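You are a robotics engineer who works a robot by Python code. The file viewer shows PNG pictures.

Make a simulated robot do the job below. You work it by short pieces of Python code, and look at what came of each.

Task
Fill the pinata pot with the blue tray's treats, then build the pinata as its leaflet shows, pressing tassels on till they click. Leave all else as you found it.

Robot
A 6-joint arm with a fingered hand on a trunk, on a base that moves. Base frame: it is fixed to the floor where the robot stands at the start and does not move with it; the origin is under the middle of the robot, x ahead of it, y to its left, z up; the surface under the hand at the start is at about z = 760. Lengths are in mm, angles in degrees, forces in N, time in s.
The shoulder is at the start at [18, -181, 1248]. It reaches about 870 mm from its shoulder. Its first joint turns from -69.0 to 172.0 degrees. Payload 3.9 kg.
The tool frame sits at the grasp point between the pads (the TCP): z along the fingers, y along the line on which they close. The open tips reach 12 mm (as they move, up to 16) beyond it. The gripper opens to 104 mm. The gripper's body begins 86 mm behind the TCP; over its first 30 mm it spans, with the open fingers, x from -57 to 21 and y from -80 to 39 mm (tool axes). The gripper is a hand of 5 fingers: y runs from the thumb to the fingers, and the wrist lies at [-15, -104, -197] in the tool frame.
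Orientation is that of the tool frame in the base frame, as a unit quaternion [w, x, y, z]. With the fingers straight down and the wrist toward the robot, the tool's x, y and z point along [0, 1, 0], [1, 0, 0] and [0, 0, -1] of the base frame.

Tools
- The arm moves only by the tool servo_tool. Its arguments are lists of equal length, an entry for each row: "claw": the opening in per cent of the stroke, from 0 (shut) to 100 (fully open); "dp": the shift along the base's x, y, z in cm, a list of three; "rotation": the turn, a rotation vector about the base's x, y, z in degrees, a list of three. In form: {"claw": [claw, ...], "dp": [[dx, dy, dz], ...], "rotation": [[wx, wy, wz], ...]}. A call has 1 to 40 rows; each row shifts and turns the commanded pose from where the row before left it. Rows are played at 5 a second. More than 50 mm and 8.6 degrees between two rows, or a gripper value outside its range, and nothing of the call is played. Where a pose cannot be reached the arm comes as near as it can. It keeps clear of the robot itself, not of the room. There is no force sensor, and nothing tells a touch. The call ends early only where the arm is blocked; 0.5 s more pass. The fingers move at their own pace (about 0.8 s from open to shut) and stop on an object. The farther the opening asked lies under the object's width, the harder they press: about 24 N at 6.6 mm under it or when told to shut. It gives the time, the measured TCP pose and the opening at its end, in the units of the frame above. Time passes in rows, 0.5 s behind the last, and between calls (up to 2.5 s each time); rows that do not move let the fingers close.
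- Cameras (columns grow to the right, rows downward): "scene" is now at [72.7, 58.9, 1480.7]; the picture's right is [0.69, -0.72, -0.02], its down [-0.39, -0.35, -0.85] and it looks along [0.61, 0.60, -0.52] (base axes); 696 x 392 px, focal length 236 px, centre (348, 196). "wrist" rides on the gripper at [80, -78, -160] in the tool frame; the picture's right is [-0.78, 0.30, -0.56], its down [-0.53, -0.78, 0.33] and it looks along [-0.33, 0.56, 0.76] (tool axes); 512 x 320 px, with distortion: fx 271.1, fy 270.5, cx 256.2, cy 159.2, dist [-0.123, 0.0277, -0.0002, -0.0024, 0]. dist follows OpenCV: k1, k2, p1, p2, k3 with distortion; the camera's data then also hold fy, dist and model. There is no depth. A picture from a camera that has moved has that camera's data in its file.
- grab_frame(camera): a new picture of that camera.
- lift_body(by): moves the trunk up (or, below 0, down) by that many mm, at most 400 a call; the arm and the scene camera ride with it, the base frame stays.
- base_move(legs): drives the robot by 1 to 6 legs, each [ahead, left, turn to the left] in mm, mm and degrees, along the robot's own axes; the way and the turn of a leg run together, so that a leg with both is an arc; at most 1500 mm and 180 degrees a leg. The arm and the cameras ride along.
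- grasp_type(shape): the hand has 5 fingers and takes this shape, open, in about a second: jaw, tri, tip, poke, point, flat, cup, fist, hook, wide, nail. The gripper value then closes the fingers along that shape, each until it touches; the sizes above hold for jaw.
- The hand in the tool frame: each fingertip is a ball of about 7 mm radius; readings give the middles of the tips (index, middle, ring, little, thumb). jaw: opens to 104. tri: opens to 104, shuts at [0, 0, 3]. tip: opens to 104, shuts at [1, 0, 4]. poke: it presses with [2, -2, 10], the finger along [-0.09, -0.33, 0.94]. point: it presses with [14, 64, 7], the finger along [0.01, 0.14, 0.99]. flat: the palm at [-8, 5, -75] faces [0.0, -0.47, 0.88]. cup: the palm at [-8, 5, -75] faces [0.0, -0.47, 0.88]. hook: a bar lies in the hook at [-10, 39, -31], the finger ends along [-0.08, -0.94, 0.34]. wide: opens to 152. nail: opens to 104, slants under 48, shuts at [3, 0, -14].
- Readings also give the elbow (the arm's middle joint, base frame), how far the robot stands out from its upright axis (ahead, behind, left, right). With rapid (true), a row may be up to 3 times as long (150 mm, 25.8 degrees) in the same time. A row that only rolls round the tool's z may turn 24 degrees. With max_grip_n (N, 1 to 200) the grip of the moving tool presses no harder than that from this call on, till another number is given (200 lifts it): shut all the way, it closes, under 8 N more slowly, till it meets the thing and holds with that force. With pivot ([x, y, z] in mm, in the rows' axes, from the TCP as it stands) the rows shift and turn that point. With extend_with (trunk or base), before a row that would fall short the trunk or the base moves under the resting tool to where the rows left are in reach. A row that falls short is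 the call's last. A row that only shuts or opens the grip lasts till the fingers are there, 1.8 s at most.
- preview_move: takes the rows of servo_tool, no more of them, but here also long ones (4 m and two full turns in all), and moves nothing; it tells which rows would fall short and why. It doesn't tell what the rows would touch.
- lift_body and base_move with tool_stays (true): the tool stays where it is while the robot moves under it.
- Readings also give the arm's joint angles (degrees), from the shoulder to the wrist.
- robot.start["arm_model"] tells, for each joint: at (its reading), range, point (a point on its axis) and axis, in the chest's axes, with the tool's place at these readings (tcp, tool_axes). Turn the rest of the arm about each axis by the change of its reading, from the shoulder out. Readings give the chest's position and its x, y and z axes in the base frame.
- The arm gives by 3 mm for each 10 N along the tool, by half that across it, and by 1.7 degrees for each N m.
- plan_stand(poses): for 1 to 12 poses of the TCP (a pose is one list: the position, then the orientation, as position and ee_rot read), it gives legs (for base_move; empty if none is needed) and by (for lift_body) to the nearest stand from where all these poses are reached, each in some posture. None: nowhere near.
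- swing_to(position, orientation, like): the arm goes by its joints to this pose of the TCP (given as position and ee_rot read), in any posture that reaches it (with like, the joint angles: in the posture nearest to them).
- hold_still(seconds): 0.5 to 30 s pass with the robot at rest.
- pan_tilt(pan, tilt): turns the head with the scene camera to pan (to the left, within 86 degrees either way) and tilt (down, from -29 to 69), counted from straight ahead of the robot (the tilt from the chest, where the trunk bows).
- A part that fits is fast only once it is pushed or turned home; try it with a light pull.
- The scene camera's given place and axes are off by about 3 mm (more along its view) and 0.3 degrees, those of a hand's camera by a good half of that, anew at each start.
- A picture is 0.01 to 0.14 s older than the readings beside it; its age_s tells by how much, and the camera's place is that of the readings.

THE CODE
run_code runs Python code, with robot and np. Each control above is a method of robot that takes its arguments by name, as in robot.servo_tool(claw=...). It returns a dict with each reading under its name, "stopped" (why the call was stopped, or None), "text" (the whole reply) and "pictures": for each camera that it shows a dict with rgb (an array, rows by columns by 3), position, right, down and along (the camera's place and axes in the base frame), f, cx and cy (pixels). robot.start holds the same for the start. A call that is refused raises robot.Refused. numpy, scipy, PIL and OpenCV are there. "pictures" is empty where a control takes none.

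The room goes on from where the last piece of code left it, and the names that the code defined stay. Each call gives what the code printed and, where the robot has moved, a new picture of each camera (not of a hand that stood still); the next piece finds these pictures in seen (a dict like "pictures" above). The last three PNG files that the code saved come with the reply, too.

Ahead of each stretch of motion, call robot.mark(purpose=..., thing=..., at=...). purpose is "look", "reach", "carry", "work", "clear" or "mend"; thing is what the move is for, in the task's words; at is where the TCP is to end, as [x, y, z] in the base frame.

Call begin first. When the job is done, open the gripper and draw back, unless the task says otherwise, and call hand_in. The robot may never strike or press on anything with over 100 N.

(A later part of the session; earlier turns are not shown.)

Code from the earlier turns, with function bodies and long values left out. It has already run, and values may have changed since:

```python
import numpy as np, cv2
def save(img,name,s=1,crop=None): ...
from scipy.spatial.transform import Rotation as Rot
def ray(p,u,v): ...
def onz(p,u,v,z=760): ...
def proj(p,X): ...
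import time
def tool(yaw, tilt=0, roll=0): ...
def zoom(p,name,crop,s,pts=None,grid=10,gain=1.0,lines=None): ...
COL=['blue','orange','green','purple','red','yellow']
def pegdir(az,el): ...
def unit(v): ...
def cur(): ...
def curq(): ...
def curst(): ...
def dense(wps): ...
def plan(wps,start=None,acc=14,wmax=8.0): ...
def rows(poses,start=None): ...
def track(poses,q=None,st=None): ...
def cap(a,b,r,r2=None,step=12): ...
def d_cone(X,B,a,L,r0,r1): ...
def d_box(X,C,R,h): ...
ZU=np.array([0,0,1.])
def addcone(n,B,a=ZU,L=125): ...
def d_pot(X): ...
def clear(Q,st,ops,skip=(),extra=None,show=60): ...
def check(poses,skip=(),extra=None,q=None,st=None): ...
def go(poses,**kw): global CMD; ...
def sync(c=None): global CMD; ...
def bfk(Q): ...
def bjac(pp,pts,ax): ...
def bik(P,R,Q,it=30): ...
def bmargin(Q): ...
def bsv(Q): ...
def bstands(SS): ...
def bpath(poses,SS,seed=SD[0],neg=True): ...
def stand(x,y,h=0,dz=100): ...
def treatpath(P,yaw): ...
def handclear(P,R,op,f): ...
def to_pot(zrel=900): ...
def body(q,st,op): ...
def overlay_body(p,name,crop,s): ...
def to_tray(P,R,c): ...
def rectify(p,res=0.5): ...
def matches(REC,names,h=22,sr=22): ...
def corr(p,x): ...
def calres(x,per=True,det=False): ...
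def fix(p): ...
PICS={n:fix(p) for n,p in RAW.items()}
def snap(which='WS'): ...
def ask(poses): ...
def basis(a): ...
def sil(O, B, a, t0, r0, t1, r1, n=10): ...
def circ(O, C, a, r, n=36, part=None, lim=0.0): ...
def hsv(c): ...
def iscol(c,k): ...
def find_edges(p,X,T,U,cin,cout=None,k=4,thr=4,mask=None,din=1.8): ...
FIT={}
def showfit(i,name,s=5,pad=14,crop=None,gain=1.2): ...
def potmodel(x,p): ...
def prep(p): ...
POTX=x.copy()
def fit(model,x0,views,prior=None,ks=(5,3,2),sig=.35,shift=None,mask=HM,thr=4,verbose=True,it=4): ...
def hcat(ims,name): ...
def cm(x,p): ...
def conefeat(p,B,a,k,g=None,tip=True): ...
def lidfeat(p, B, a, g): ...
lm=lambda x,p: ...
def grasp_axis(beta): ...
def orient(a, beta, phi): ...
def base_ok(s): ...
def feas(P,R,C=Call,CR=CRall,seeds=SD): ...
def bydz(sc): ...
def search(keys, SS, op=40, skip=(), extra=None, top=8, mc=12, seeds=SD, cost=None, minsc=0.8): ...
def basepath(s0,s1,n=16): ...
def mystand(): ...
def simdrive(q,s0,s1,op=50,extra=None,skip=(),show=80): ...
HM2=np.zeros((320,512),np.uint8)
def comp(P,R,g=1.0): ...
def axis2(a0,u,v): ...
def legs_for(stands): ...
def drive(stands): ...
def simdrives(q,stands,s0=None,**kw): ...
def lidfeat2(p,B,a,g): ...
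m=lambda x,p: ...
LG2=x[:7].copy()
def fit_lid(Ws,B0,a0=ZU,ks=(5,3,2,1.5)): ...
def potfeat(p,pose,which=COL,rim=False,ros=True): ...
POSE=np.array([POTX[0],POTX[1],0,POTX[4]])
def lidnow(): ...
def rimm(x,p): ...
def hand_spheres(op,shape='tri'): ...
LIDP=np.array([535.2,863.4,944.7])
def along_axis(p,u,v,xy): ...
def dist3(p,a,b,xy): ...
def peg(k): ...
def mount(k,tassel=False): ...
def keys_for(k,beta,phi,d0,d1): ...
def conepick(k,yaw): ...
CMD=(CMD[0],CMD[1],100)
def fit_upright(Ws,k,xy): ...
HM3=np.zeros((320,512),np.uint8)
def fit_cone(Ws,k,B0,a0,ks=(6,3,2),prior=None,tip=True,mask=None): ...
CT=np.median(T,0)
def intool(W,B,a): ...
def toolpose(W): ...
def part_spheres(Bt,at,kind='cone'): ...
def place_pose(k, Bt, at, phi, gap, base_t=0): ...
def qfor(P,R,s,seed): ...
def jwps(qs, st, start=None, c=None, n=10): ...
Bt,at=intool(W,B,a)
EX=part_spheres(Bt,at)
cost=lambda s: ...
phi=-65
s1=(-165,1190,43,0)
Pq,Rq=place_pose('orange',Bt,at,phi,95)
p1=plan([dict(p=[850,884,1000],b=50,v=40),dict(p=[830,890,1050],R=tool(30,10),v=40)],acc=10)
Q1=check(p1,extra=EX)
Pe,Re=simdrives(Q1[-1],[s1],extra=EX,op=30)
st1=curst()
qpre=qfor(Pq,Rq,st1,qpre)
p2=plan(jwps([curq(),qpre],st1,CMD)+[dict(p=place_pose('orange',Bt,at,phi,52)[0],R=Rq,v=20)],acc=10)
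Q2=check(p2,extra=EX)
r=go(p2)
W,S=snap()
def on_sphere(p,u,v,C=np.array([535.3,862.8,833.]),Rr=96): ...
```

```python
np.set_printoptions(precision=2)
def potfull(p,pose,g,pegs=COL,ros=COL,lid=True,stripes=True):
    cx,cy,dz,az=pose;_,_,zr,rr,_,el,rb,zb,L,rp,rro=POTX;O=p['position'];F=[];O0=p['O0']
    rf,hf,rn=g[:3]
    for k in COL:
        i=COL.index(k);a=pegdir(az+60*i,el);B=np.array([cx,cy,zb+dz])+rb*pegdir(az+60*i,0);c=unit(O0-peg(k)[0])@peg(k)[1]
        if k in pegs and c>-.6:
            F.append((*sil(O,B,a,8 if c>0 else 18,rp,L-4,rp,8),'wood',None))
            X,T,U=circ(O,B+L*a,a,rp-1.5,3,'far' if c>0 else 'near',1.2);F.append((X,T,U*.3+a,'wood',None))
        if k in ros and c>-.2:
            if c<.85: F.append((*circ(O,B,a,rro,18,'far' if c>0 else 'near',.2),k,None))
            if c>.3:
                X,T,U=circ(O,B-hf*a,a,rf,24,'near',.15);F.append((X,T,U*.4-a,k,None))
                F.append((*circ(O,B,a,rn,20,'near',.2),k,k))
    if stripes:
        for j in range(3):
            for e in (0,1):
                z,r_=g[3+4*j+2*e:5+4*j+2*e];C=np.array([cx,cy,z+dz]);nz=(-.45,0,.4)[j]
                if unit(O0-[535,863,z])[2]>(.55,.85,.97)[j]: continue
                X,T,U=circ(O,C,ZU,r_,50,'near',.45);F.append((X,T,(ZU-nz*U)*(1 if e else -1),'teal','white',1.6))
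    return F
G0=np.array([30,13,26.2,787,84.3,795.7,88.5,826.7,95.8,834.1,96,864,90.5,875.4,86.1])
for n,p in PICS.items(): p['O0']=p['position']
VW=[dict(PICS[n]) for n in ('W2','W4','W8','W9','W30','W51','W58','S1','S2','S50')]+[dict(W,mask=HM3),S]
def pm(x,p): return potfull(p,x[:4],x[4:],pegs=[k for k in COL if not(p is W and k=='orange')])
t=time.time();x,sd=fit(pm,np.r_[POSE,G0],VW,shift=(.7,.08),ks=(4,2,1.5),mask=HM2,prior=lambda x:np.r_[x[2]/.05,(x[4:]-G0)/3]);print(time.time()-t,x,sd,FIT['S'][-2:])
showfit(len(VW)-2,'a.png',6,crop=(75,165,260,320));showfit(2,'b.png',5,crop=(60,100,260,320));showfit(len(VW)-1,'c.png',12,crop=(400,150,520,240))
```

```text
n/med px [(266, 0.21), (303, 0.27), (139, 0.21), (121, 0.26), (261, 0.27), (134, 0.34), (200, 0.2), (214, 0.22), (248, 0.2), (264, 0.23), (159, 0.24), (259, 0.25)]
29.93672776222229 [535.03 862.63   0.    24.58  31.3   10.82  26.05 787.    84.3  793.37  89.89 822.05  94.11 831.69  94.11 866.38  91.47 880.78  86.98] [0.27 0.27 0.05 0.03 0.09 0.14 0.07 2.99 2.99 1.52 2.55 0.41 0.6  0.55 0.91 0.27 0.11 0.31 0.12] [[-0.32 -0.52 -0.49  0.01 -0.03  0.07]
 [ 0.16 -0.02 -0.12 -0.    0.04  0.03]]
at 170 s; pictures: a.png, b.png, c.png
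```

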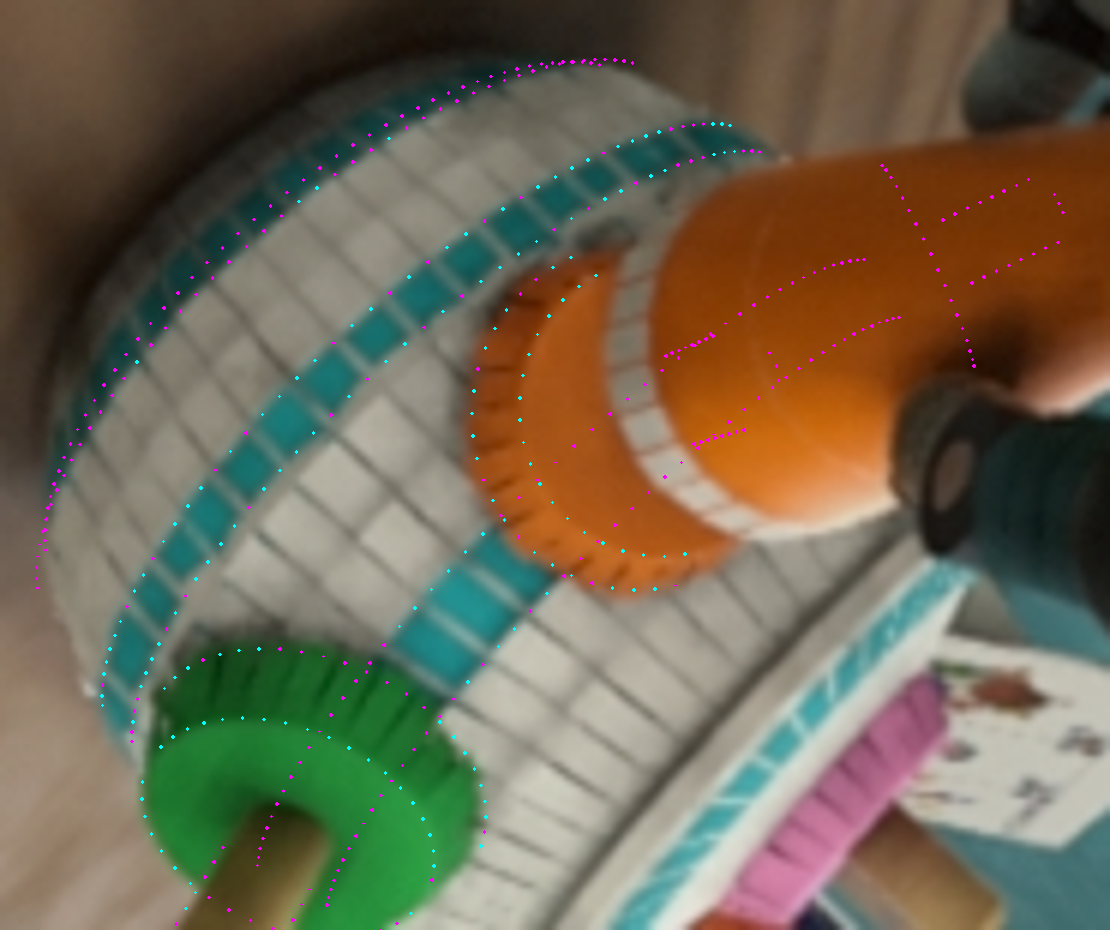

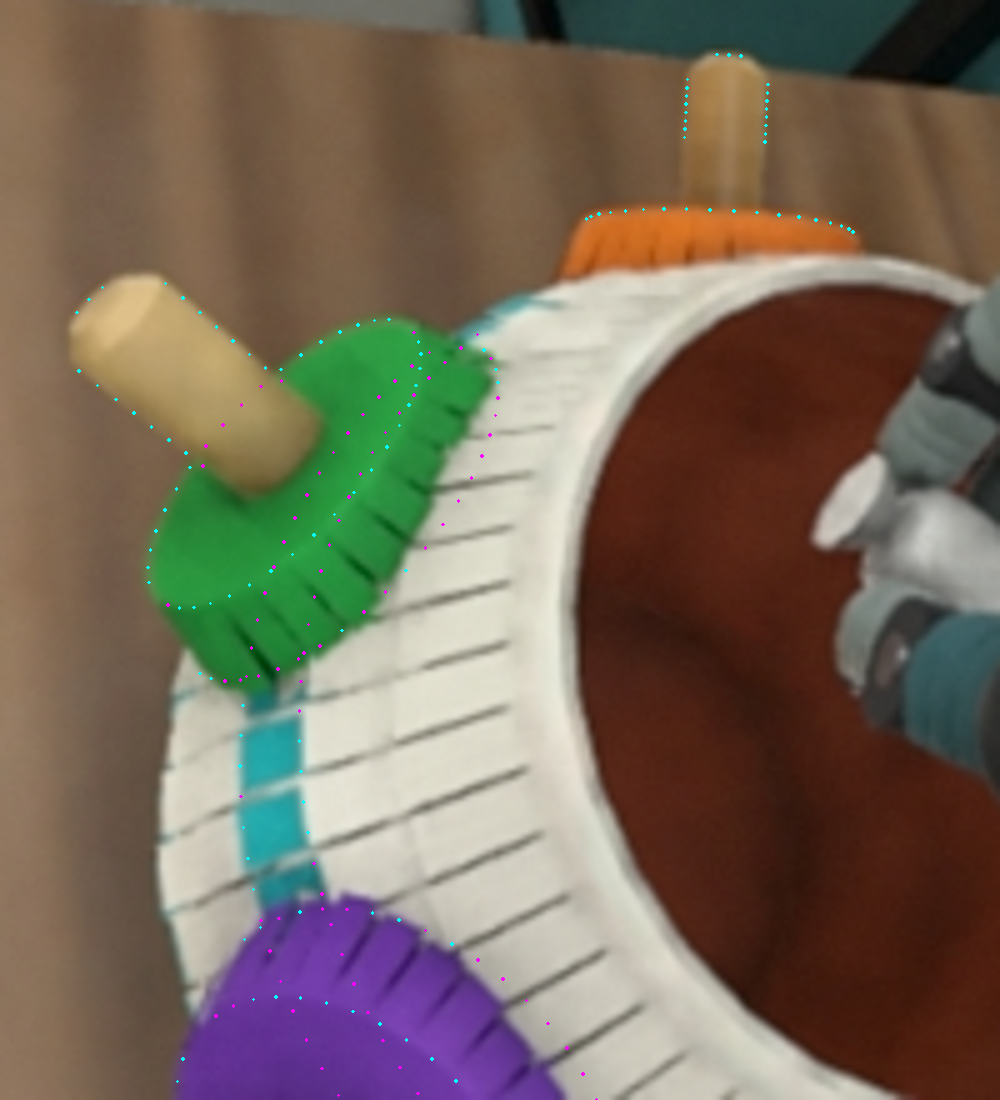

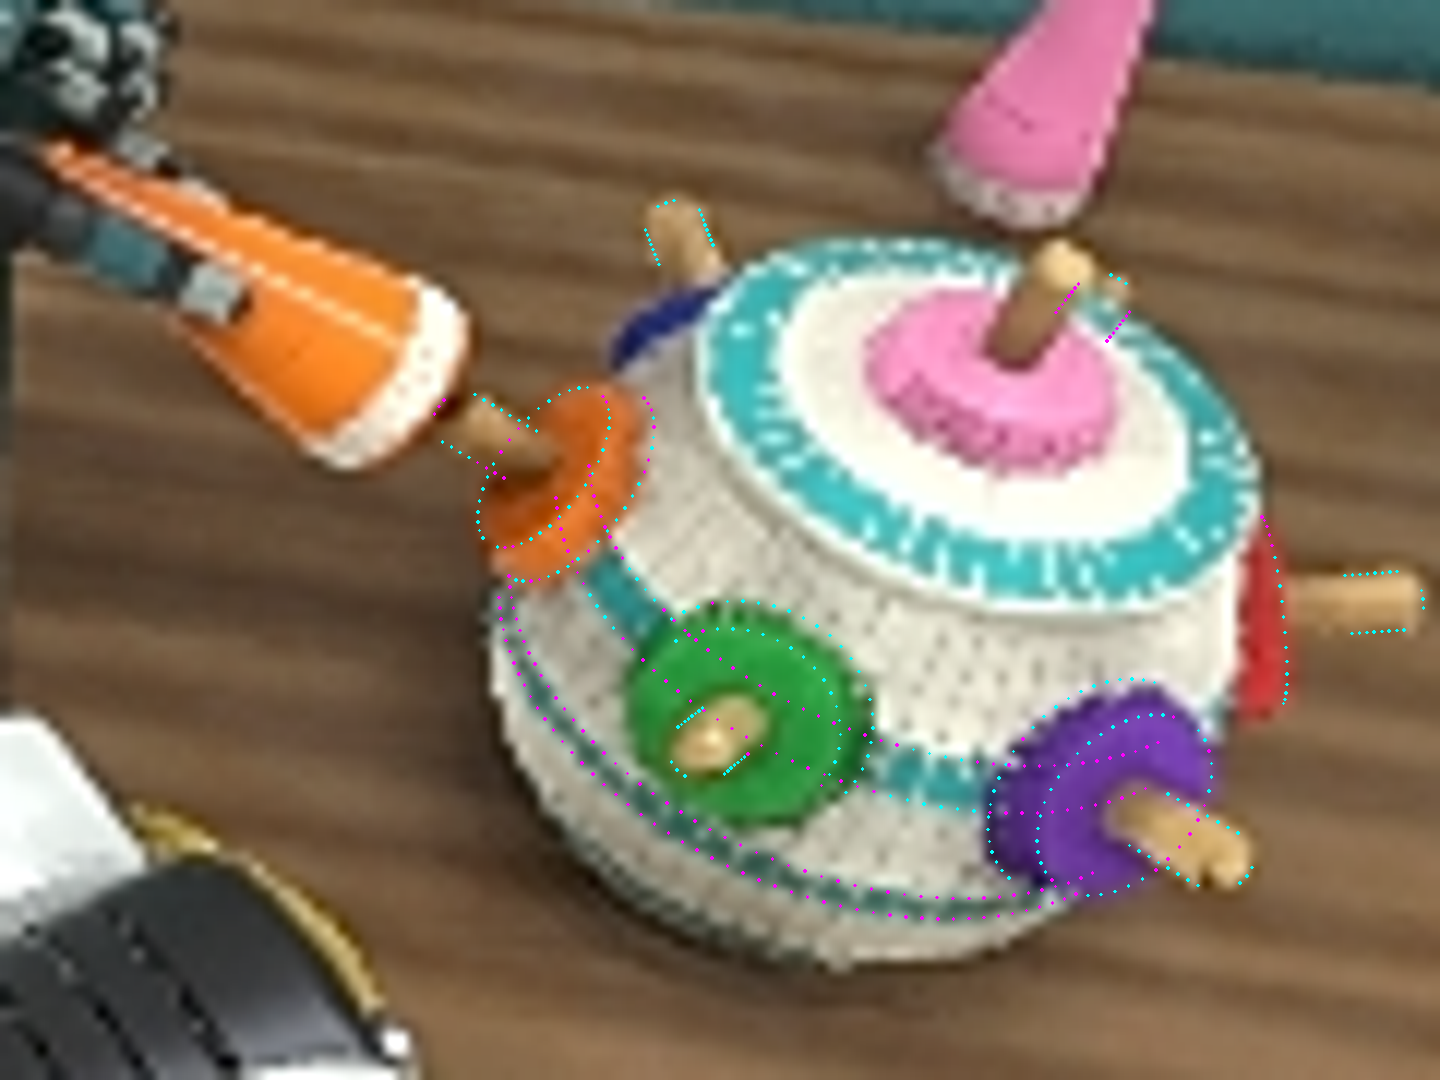

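```python
POSE=x[:4].copy();PG=x[4:].copy()
def potfull(p,pose,g=None,pegs=COL,ros=COL,stripes=True):
    g=PG if g is None else g
    cx,cy,dz,az=pose;_,_,zr,rr,_,el,rb,zb,L,rp,rro=POTX;O=p['position'];F=[];O0=p['O0']
    for k in COL:
        i=COL.index(k);a=pegdir(az+60*i,el);B=np.array([cx,cy,zb+dz])+rb*pegdir(az+60*i,0);c=unit(O0-peg(k)[0])@peg(k)[1]
        if k in pegs and c>-.6:
            F.append((*sil(O,B,a,8 if c>0 else 18,rp,L-4,rp,8),'wood',None))
            X,T,U=circ(O,B+L*a,a,rp-1.5,3,'far' if c>0 else 'near',1.2);F.append((X,T,U*.3+a,'wood',None))
        if k in ros and c>-.2:
            if c<.85: F.append((*circ(O,B,a,rro,18,'far' if c>0 else 'near',.2),k,None))
            if c>.3 and 'dist' in p: F.append((*circ(O,B,a,g[2],24,'near',.1),k,k))
    if stripes:
        for j in (1,2):
            for e in (0,1):
                z,r_=g[3+4*j+2*e:5+4*j+2*e];C=np.array([cx,cy,z+dz]);nz=(-.45,0,.4)[j]
                if unit(O0-[535,863,z])[2]>(.55,.7,.9)[j]: continue
                X,T,U=circ(O,C,ZU,r_,30,'near',.45);F.append((X,T,(ZU-nz*U)*(1 if e else -1),'teal','white',1.6))
    return F
DONE=[]
def pegp(k,pose):
    if k=='pink': return np.array([LIDP[0]+pose[0]-POSE[0],LIDP[1]+pose[1]-POSE[1],LIDP[2]+pose[2]]),ZU
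    a=pose[3]+60*COL.index(k);return np.array([pose[0],pose[1],POTX[7]+pose[2]])+POTX[6]*pegdir(a,0),pegdir(a,POTX[5])
def align(k,Bt,at,useS=True,potsig=(.5,.5,.05,.2),show='a.png',hide=()):
    global LAST
    W,S=snap();W['O0']=W['position'];S['O0']=S['position'];W['mask']=HM3
    P,R=toolpose(W);B0=P+R@Bt;a0=R@at
    def m(x,p):
        pg=[c for c in COL if c not in DONE and c!=k and c not in hide]
        F=potfull(p,x[5:9],pegs=pg,ros=[c for c in COL if c not in DONE and c not in hide])
        if k=='pink': F+=lidfeat2(p,pegp('pink',x[5:9])[0],ZU,LG2)[:2]
        G=conefeat(p,x[:3],axis2(a0,x[3],x[4]),k,tip='dist' in p)
        return F+G
    def pr(x):
        d=R.T@(x[:3]-B0);return np.r_[(x[5:9]-POSE)/potsig,d/[4,4,1.5],x[3:5]/3]
    x,sd=fit(m,np.r_[B0,0,0,POSE],[W,S] if useS else [W],shift=(.7,.08),ks=(6,3,2,1.5),prior=pr)
    B=x[:3];a=axis2(a0,x[3],x[4]);Bp,ap=pegp(k,x[5:9]);d=B-Bp;gap=d@ap;lat=d-gap*ap;tilt=np.degrees(np.cross(a,ap))
    Bt2,at2=intool(FIT['cams'][0],B,a)
    print('gap %.1f'%gap,'lat',lat,'|%.1f|'%np.linalg.norm(lat),'tilt',tilt,'sd',sd[:5],'pot',x[5:9],'in tool',Bt2,at2.round(3).tolist())
    LAST=dict(B=B,a=a,Bp=Bp,ap=ap,gap=gap,lat=lat,Bt=Bt2,at=at2,pose=x[5:9],W=W,S=S)
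    if show:
        c=proj(S,Bp+40*ap);hcat([showfit(0,None,5,crop=(110,150,320,310))]+([showfit(1,None,9,crop=(c[0]-45,c[1]-44,c[0]+45,c[1]+44))] if useS else []),show)
    return LAST
A=align('orange',Bt,at,useS=False);A=align('orange',Bt,at)
```

```text
n/med px [(138, 0.14)]
gap 51.7 lat [ 0.79  0.58 -1.42] |1.7| tilt [-1.11  0.26 -0.33] sd [0.65 1.2  0.6  1.14 0.83] pot [535.18 862.58   0.01  24.62] in tool [ 1.45 -2.44 70.9 ] [-0.013, -0.004, -1.0]
n/med px [(136, 0.17), (169, 0.19)]
gap 52.5 lat [ 0.77  0.56 -1.37] |1.7| tilt [-0.81  0.5  -0.91] sd [0.55 0.65 0.38 0.8  0.6 ] pot [535.24 862.54   0.01  24.64] in tool [ 1.41 -2.5  70.25] [-0.004, -0.012, -1.0]
at 170 s; pictures: a.png
```

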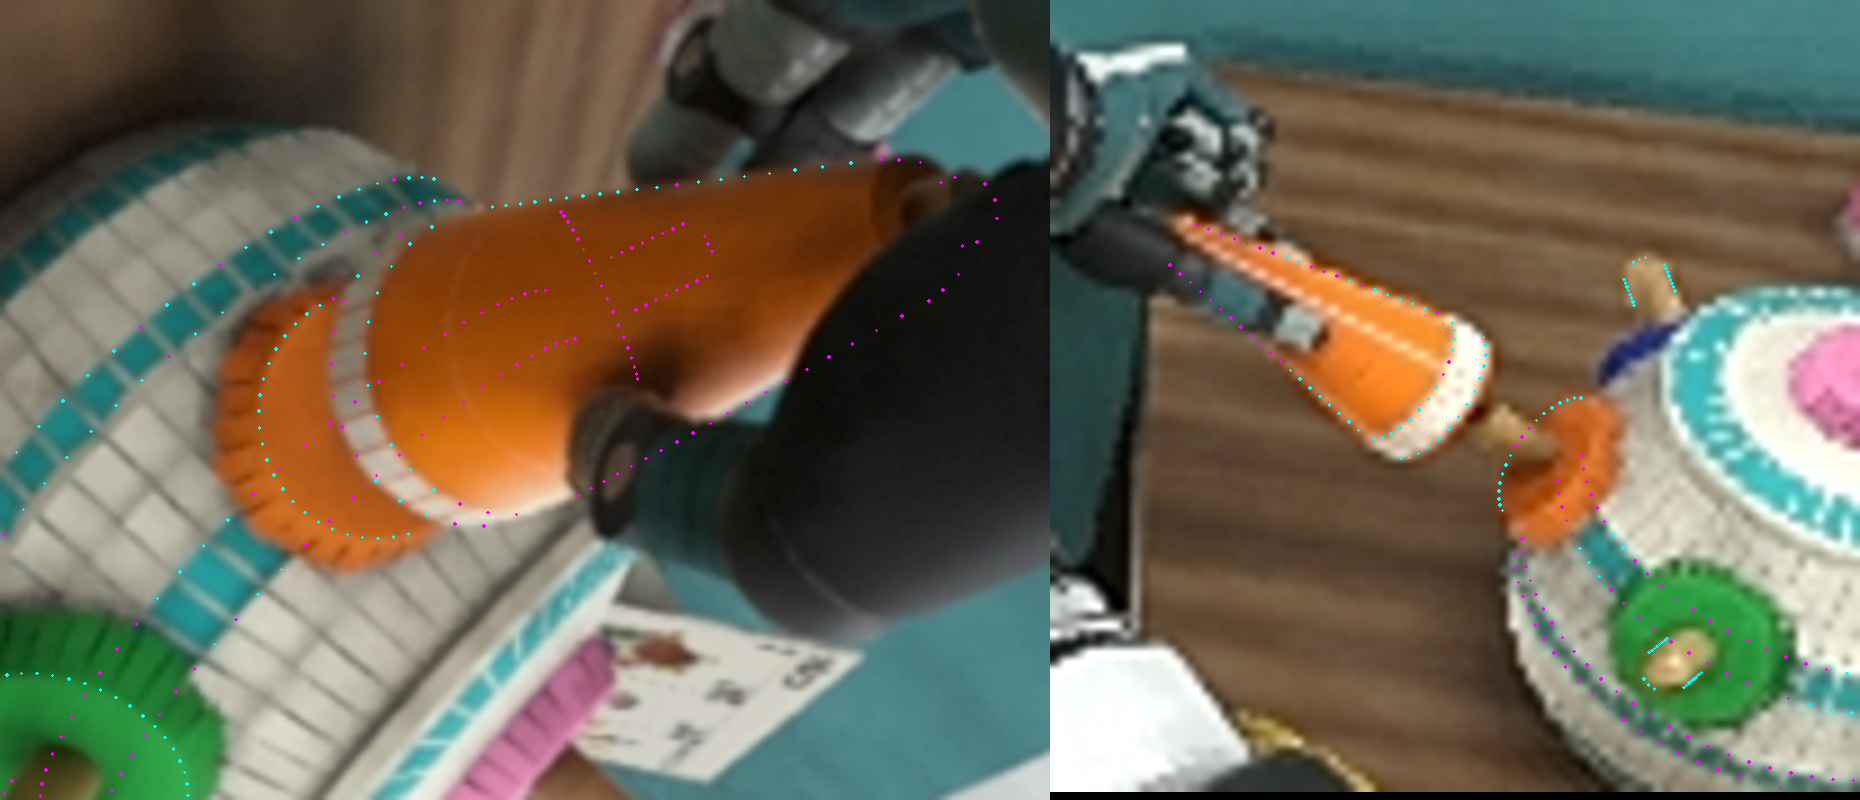

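```python
def target(A,gap,rot=1.0,lat=1.0):
    Rc=Rot.from_rotvec(rot*np.cross(A['a'],A['ap'])).as_matrix();P,R,c=A['cmd'];tb=R@A['Bt']
    return P+tb-Rc@tb-lat*A['lat']+(gap-A['gap'])*A['ap'],Rc@R
A['cmd']=CMD;A0=A
P1,R1=target(A,40,.7);P2,_=target(A,22,.7)
r=go(plan([dict(p=P1,R=R1,b=3,v=8),dict(p=P2,v=5)]));print((cur()[0]-CMD[0])@A['ap'],r['fingertips'])
A=align('orange',A['Bt'],A['at']);A['cmd']=CMD
```

```text
t 171.2 at [ 555.5 1041.7  913.4] err [ 0.29 -0.65  0.24] rot [-0.02 -0.11  0.3 ] grip 26.1
-0.4668549270314943 [[8.3, 20.0, 3.5], [-7.6, 20.6, 3.6], [-25.6, -2.9, -65.0], [-36.2, -5.6, -70.3], [-0.2, -23.8, 3.5]]
n/med px [(118, 0.26), (163, 0.19)]
gap 21.0 lat [-0.08  0.16 -0.33] |0.4| tilt [-0.73 -0.15  0.47] sd [0.55 0.67 0.4  0.87 0.69] pot [535.15 862.51   0.    24.65] in tool [ 1.67 -2.6  70.57] [-0.017, 0.0, -1.0]
at 171 s; pictures: scene, wrist, a.png
```

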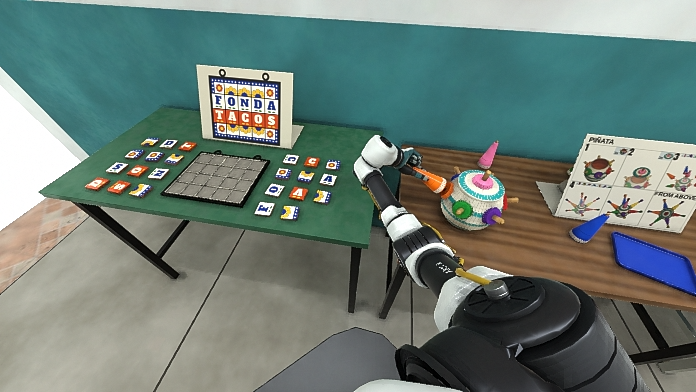

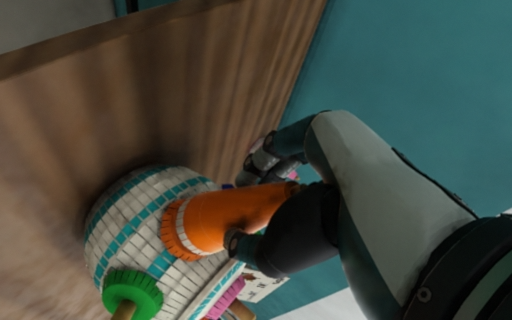

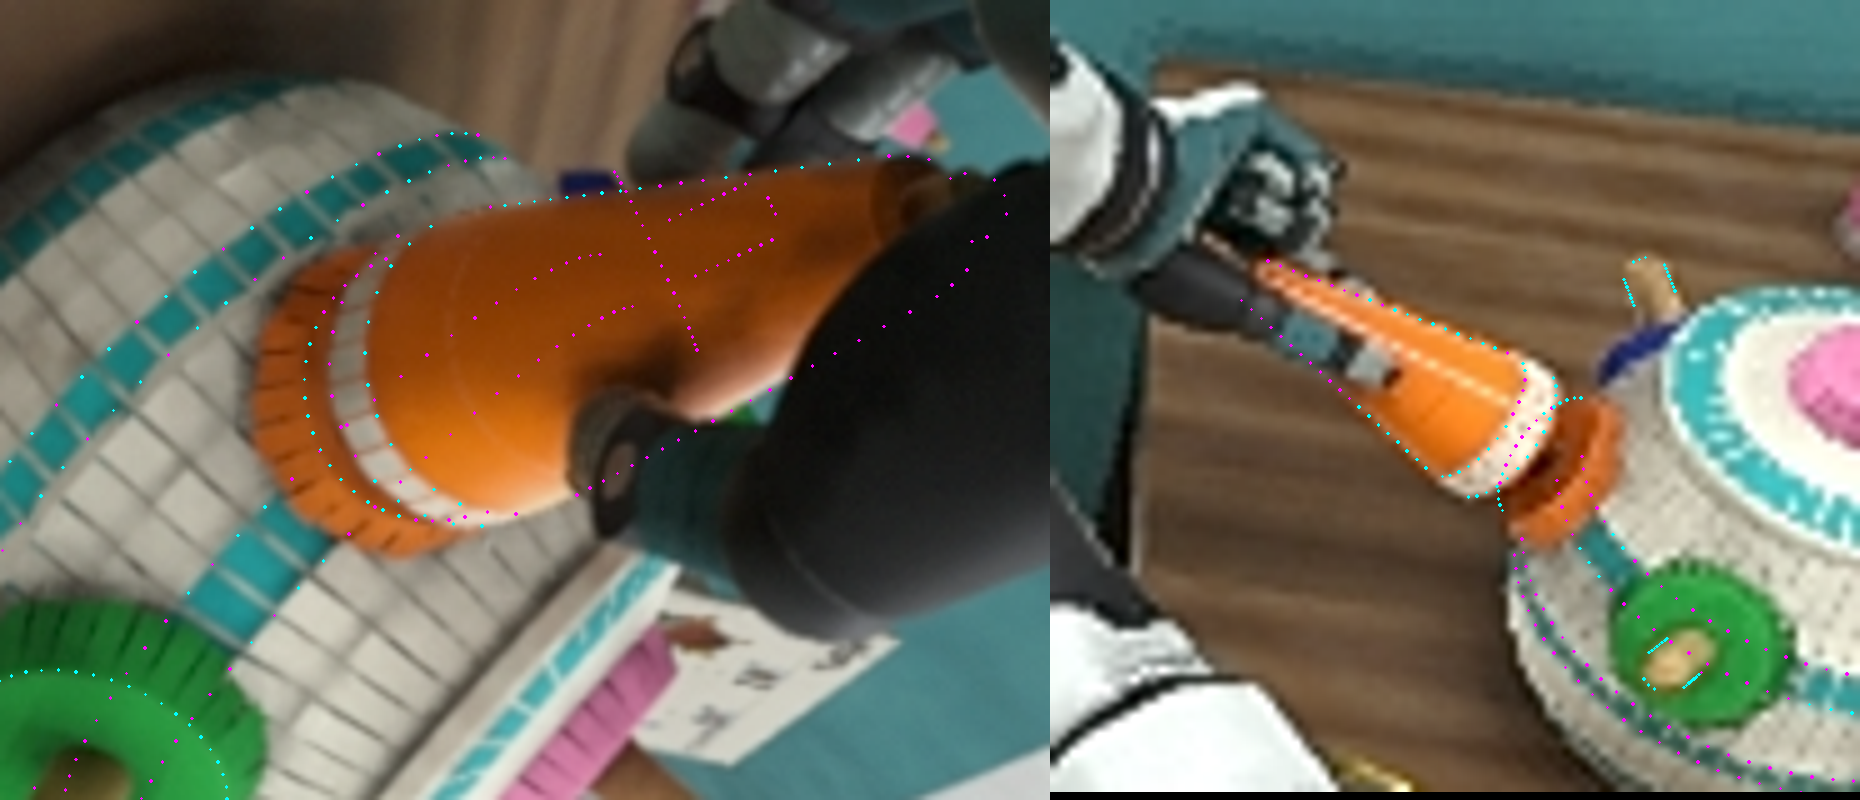

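```python
Wgreen=A['W']
robot.mark(purpose='work',thing="orange cone, pushed home on its peg",at=target(A,0,0)[0].tolist())
P2,R2=target(A,-3,0,.5)
r=go(plan([dict(p=P2,v=5)]));print((cur()[0]-CMD[0])@A['ap'],r['fingertips'])
A=align('orange',A['Bt'],A['at'],potsig=(3,3,.3,1));A['cmd']=CMD
zoom(Wgreen,'b.png',(240,215,285,250),16,gain=1.5);print(onz(Wgreen,258.5,233,800),onz(Wgreen,258.5,233,850),onz(Wgreen,258.5,233,880))
```

```text
t 172.7 at [ 554.5 1024.7  906.6] err [1.29 4.14 3.33] rot [ 0.19 -0.19  0.42] grip 26.8
5.251162338543824 [[9.5, 18.1, 3.8], [-7.2, 20.3, 2.7], [-25.6, -2.9, -65.0], [-36.2, -5.6, -70.3], [-0.2, -23.8, 3.5]]
n/med px [(105, 0.23), (150, 0.13)]
gap 4.0 lat [-0.42 -0.    0.09] |0.4| tilt [-0.69 -0.08  0.32] sd [0.77 0.82 0.47 0.87 0.66] pot [535.87 862.96   0.07  24.6 ] in tool [ 1.24 -3.2  69.7 ] [-0.013, 0.005, -1.0]
[1270.01 -552.46  800.  ] [989.23  64.17 850.  ] [820.76 434.14 880.  ]
at 173 s; pictures: scene, wrist, a.png, b.png
```

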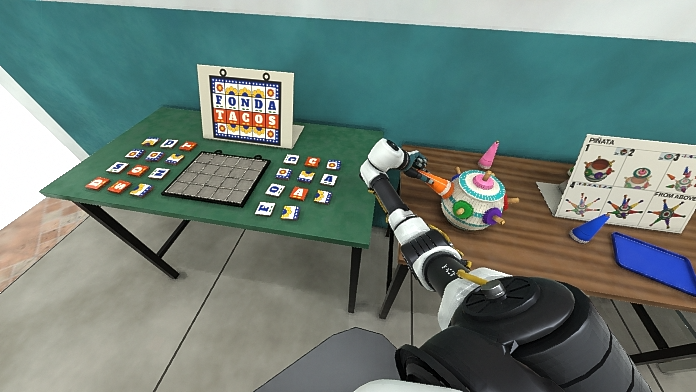

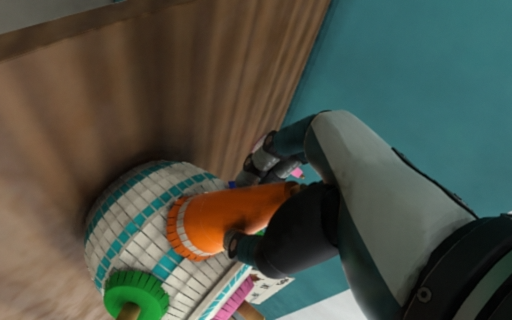

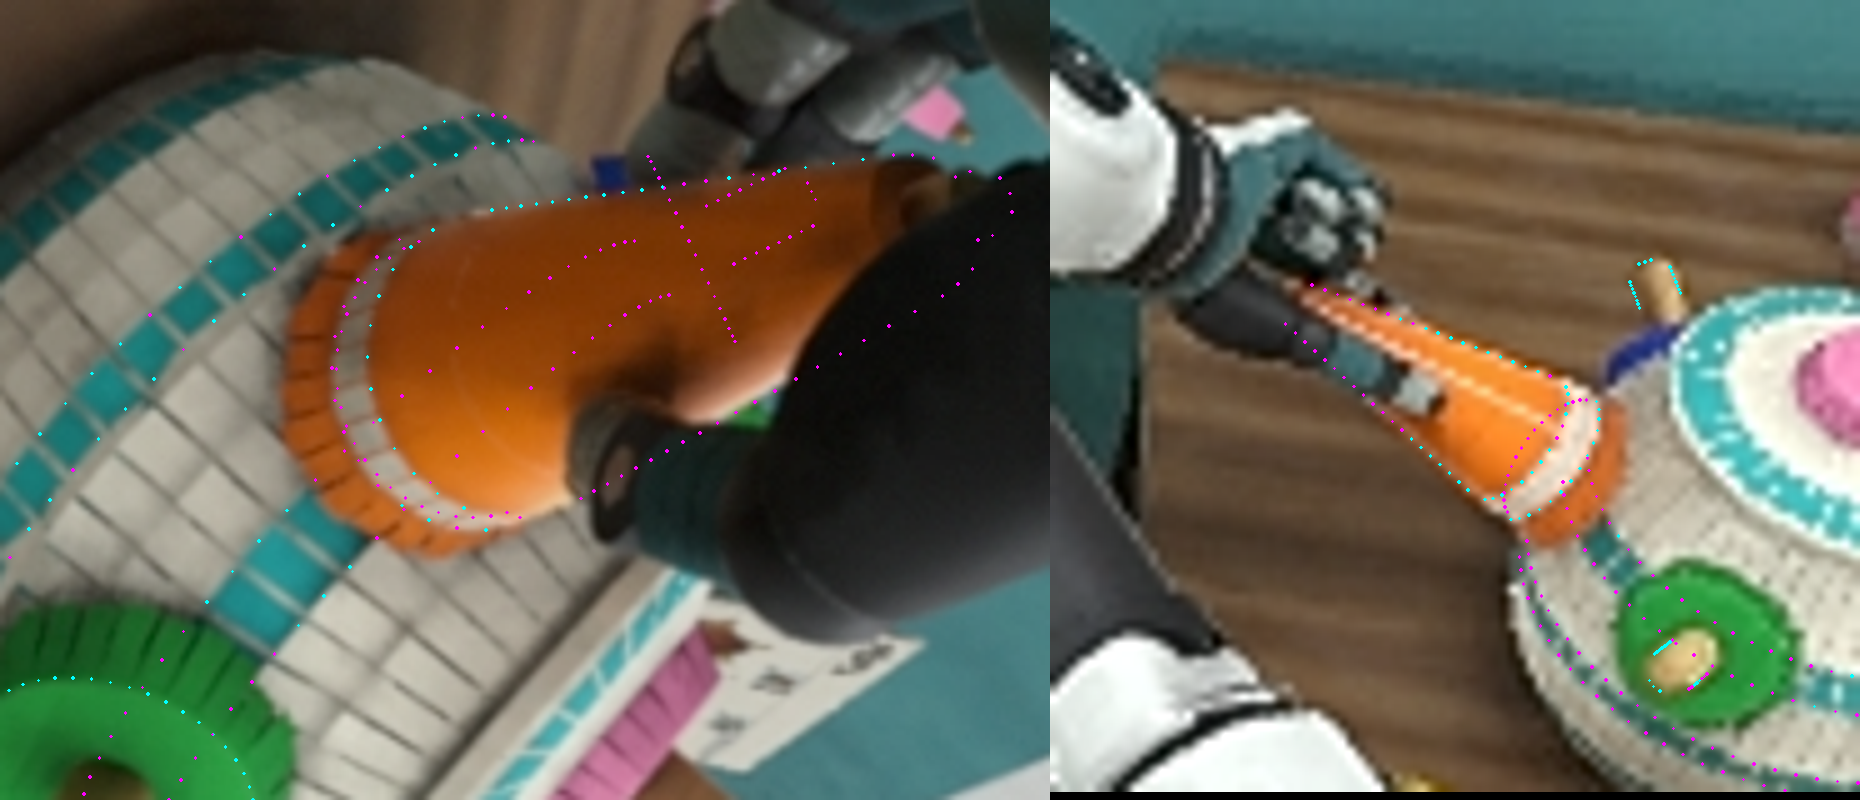

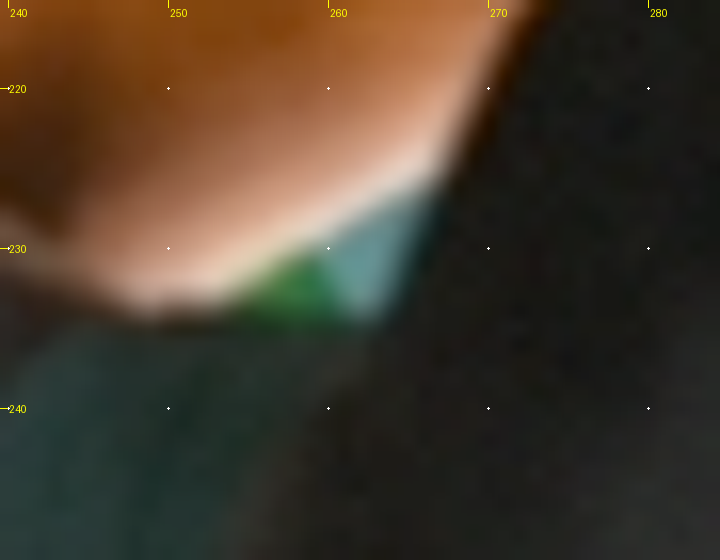

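```python
names_=[n for n in PICS if n[0]=='S'][-3:];print(names_)
ims=[zoom(PICS[n],None,(410,160,512,236),9,grid=0) for n in names_[1:]];hcat(ims,'a.png')
def flow(a,b,box):
    x0,y0,x1,y1=box;A_=cv2.GaussianBlur(cv2.cvtColor(a['rgb'],cv2.COLOR_RGB2GRAY).astype(np.float32),(0,0),.8);B_=cv2.GaussianBlur(cv2.cvtColor(b['rgb'],cv2.COLOR_RGB2GRAY).astype(np.float32),(0,0),.8)
    M=np.float32([[1,0,x0],[0,1,y0]]);_,M=cv2.findTransformECC(A_[y0:y1,x0:x1],B_,M,cv2.MOTION_TRANSLATION,(3,100,1e-6),None,1);return (M[:,2]-[x0,y0]).round(2).tolist()
a_,b_=PICS[names_[1]],PICS[names_[2]]
for n,box in dict(lid=(468,174,500,198),green=(452,201,474,220),purple=(482,207,505,226),bottom=(455,218,480,232),pinkcone=(476,138,500,170),leaflet=(570,150,660,215),tiles=(250,150,340,220)).items(): print(n,flow(a_,b_,box))
zoom(A['W'],'b.png',(155,185,235,270),12,grid=0,gain=1.4)
```

```text
['S67', 'S68', 'S69']
lid [0.49, 0.26]
green [0.73, 0.19]
purple [0.54, 0.21]
bottom [0.47, 0.13]
pinkcone [0.31, 0.16]
leaflet [0.31, 0.45]
tiles [0.52, -0.07]
at 173 s; pictures: a.png, b.png
```

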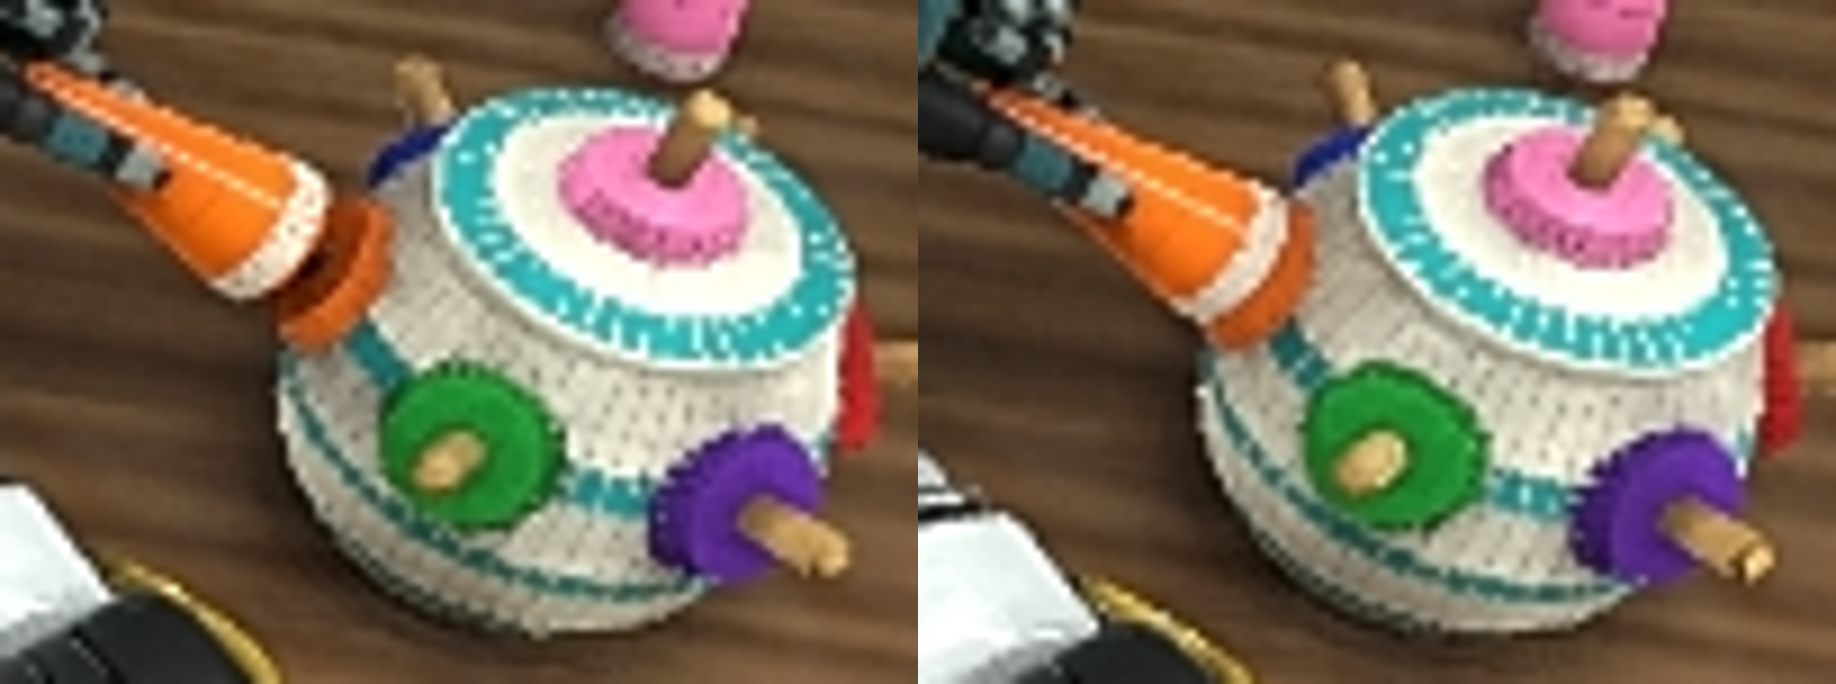

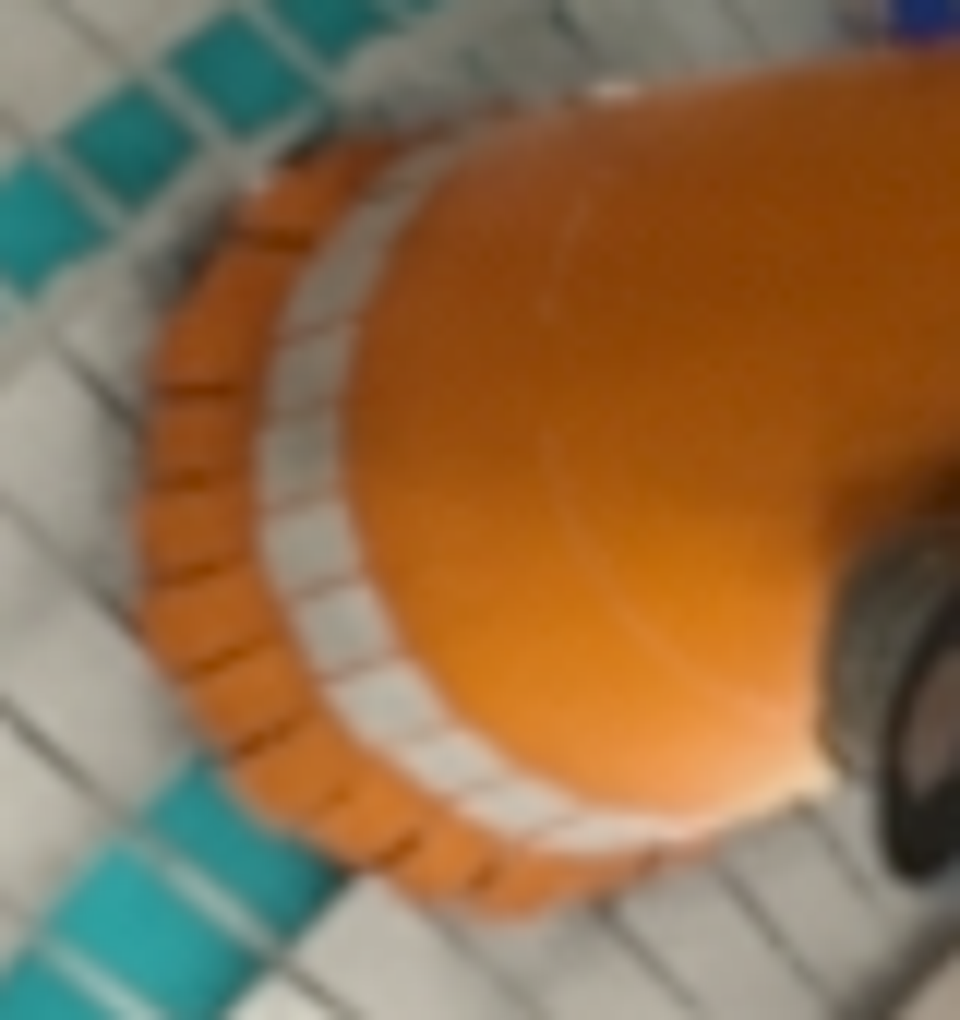

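```python
ap=A['ap'];Pk=CMD[0].copy();Sprev=A['S']
r=go(plan([dict(p=Pk-4*ap,v=3)]));print((cur()[0]-CMD[0])@ap,r['fingertips'])
A=align('orange',A['Bt'],A['at'],potsig=(3,3,.3,1));A['cmd']=CMD
for n,box in dict(lid=(468,174,500,198),green=(452,201,474,220),purple=(482,207,505,226),bottom=(455,218,480,232),band=(436,180,452,198),pinkcone=(476,138,500,170),leaflet=(570,150,660,215),tiles=(250,150,340,220)).items(): print(n,flow(Sprev,A['S'],box))
```

```text
t 173.4 at [ 555.3 1019.5  905.3] err [2.43 2.56 3.71] rot [ 0.19 -0.41  0.37] grip 27.4
4.074855333169985 [[9.5, 18.1, 3.8], [-8.9, 19.8, 3.2], [-25.6, -2.9, -65.0], [-36.2, -5.6, -70.3], [-0.2, -23.8, 3.5]]
n/med px [(99, 0.24), (139, 0.14)]
gap 3.6 lat [-0.22 -0.08  0.21] |0.3| tilt [-0.19  0.11 -0.19] sd [0.77 0.84 0.49 0.91 0.71] pot [535.25 858.68   0.17  24.38] in tool [ 0.62 -3.46 69.28] [-0.003, 0.004, -1.0]
lid [0.72, 0.06]
green [0.54, 0.02]
purple [0.76, 0.38]
bottom [0.9, 0.12]
band [0.83, 0.06]
pinkcone [-0.18, 0.03]
leaflet [-0.26, -0.1]
tiles [-0.11, 0.04]
at 173 s; pictures: scene, wrist, a.png
```

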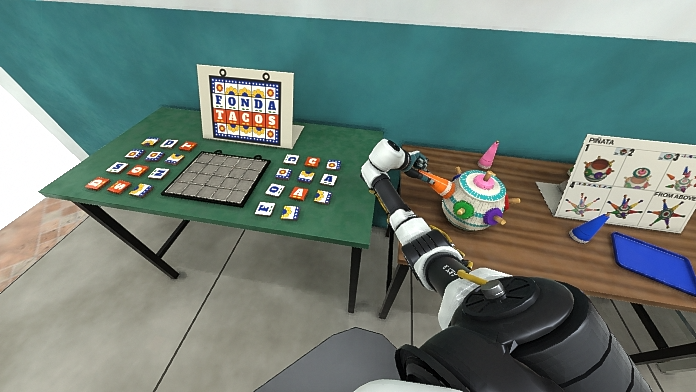

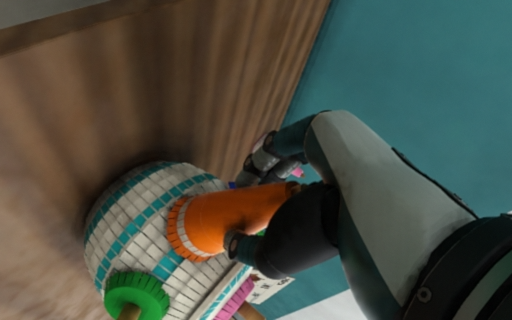

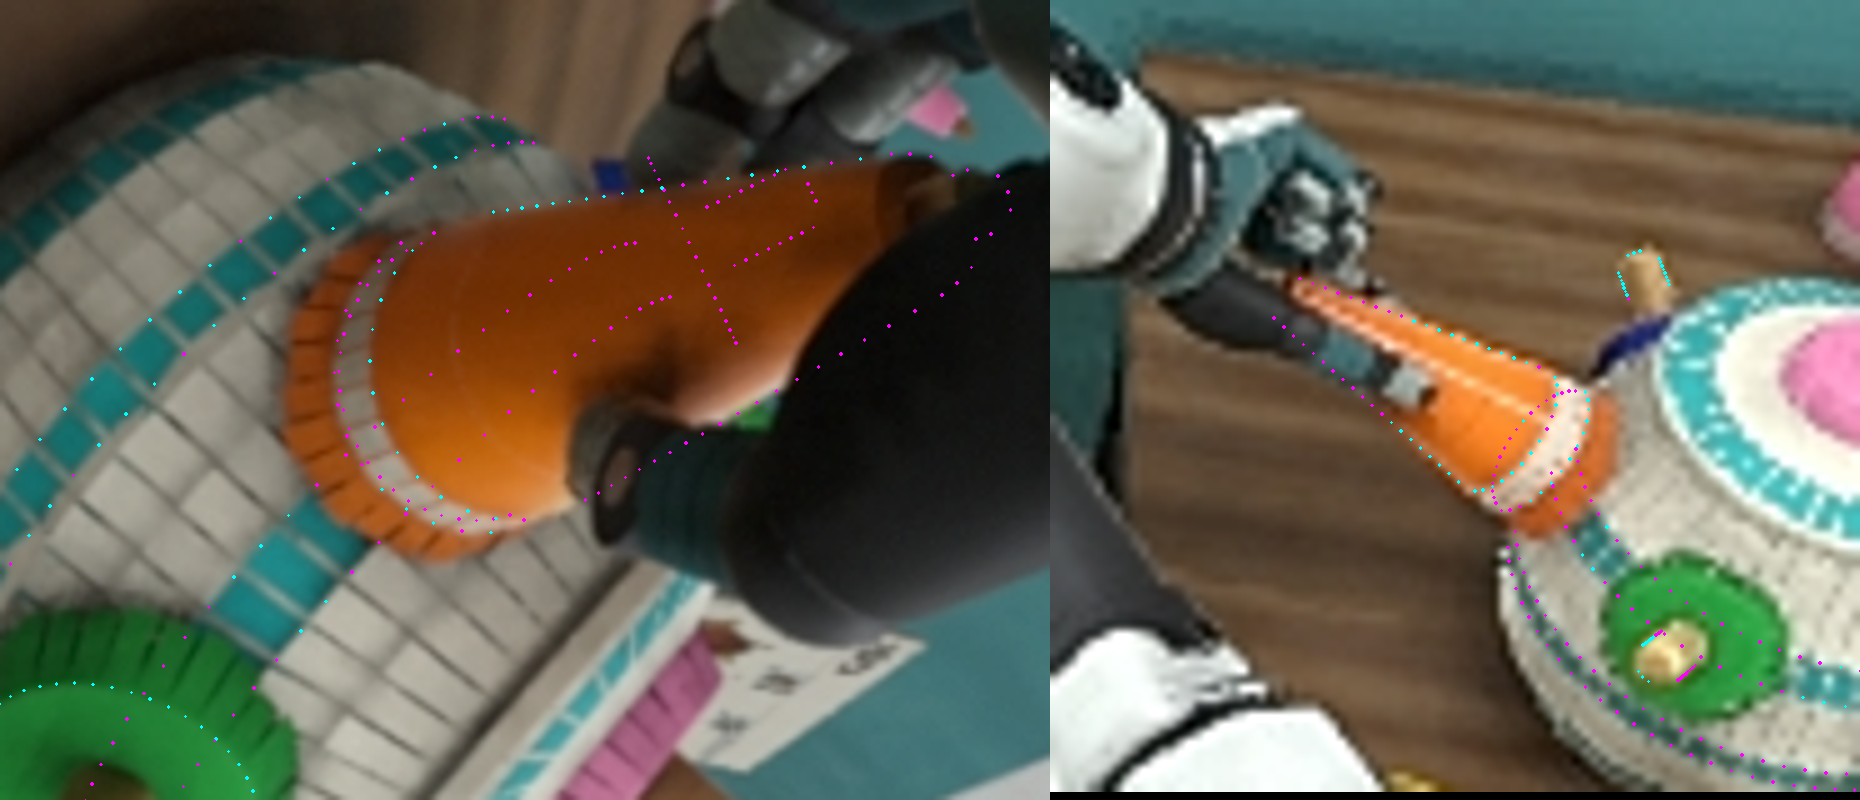

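```python
Pk=CMD[0].copy();Sprev=A['S'];POSE=A['pose'].copy();POSE[2]=0
r=go(plan([dict(p=Pk+8.5*ap,v=5)]));print((cur()[0]-CMD[0])@ap,r['fingertips'])
A=align('orange',A['Bt'],A['at'],potsig=(3,3,.3,1));A['cmd']=CMD
for n,box in dict(lid=(468,174,500,198),green=(452,201,474,220),bottom=(455,218,480,232),band=(436,180,452,198),pinkcone=(476,138,500,170)).items(): print(n,flow(Sprev,A['S'],box))
```

```text
t 174.8 at [ 554.1 1025.6  904.8] err [ 0.5   0.98 -0.35] rot [-0.02 -0.11  0.3 ] grip 26.9
0.7776994804574199 [[9.5, 18.1, 3.8], [-9.4, 19.6, 3.9], [-25.6, -2.9, -65.0], [-36.2, -5.6, -70.3], [-0.2, -23.8, 3.5]]
n/med px [(101, 0.29), (146, 0.17)]
gap 6.5 lat [-0.65  0.11 -0.11] |0.7| tilt [ 0.5   0.02 -0.15] sd [0.79 0.84 0.49 1.02 0.74] pot [535.6  859.12   0.15  24.25] in tool [-0.23 -3.41 70.09] [0.007, 0.004, -1.0]
lid [-0.12, -0.22]
green [-0.25, -0.08]
bottom [-0.06, -0.11]
band [-1.22, -0.59]
pinkcone [-0.1, -0.36]
at 175 s; pictures: scene, wrist, a.png
```

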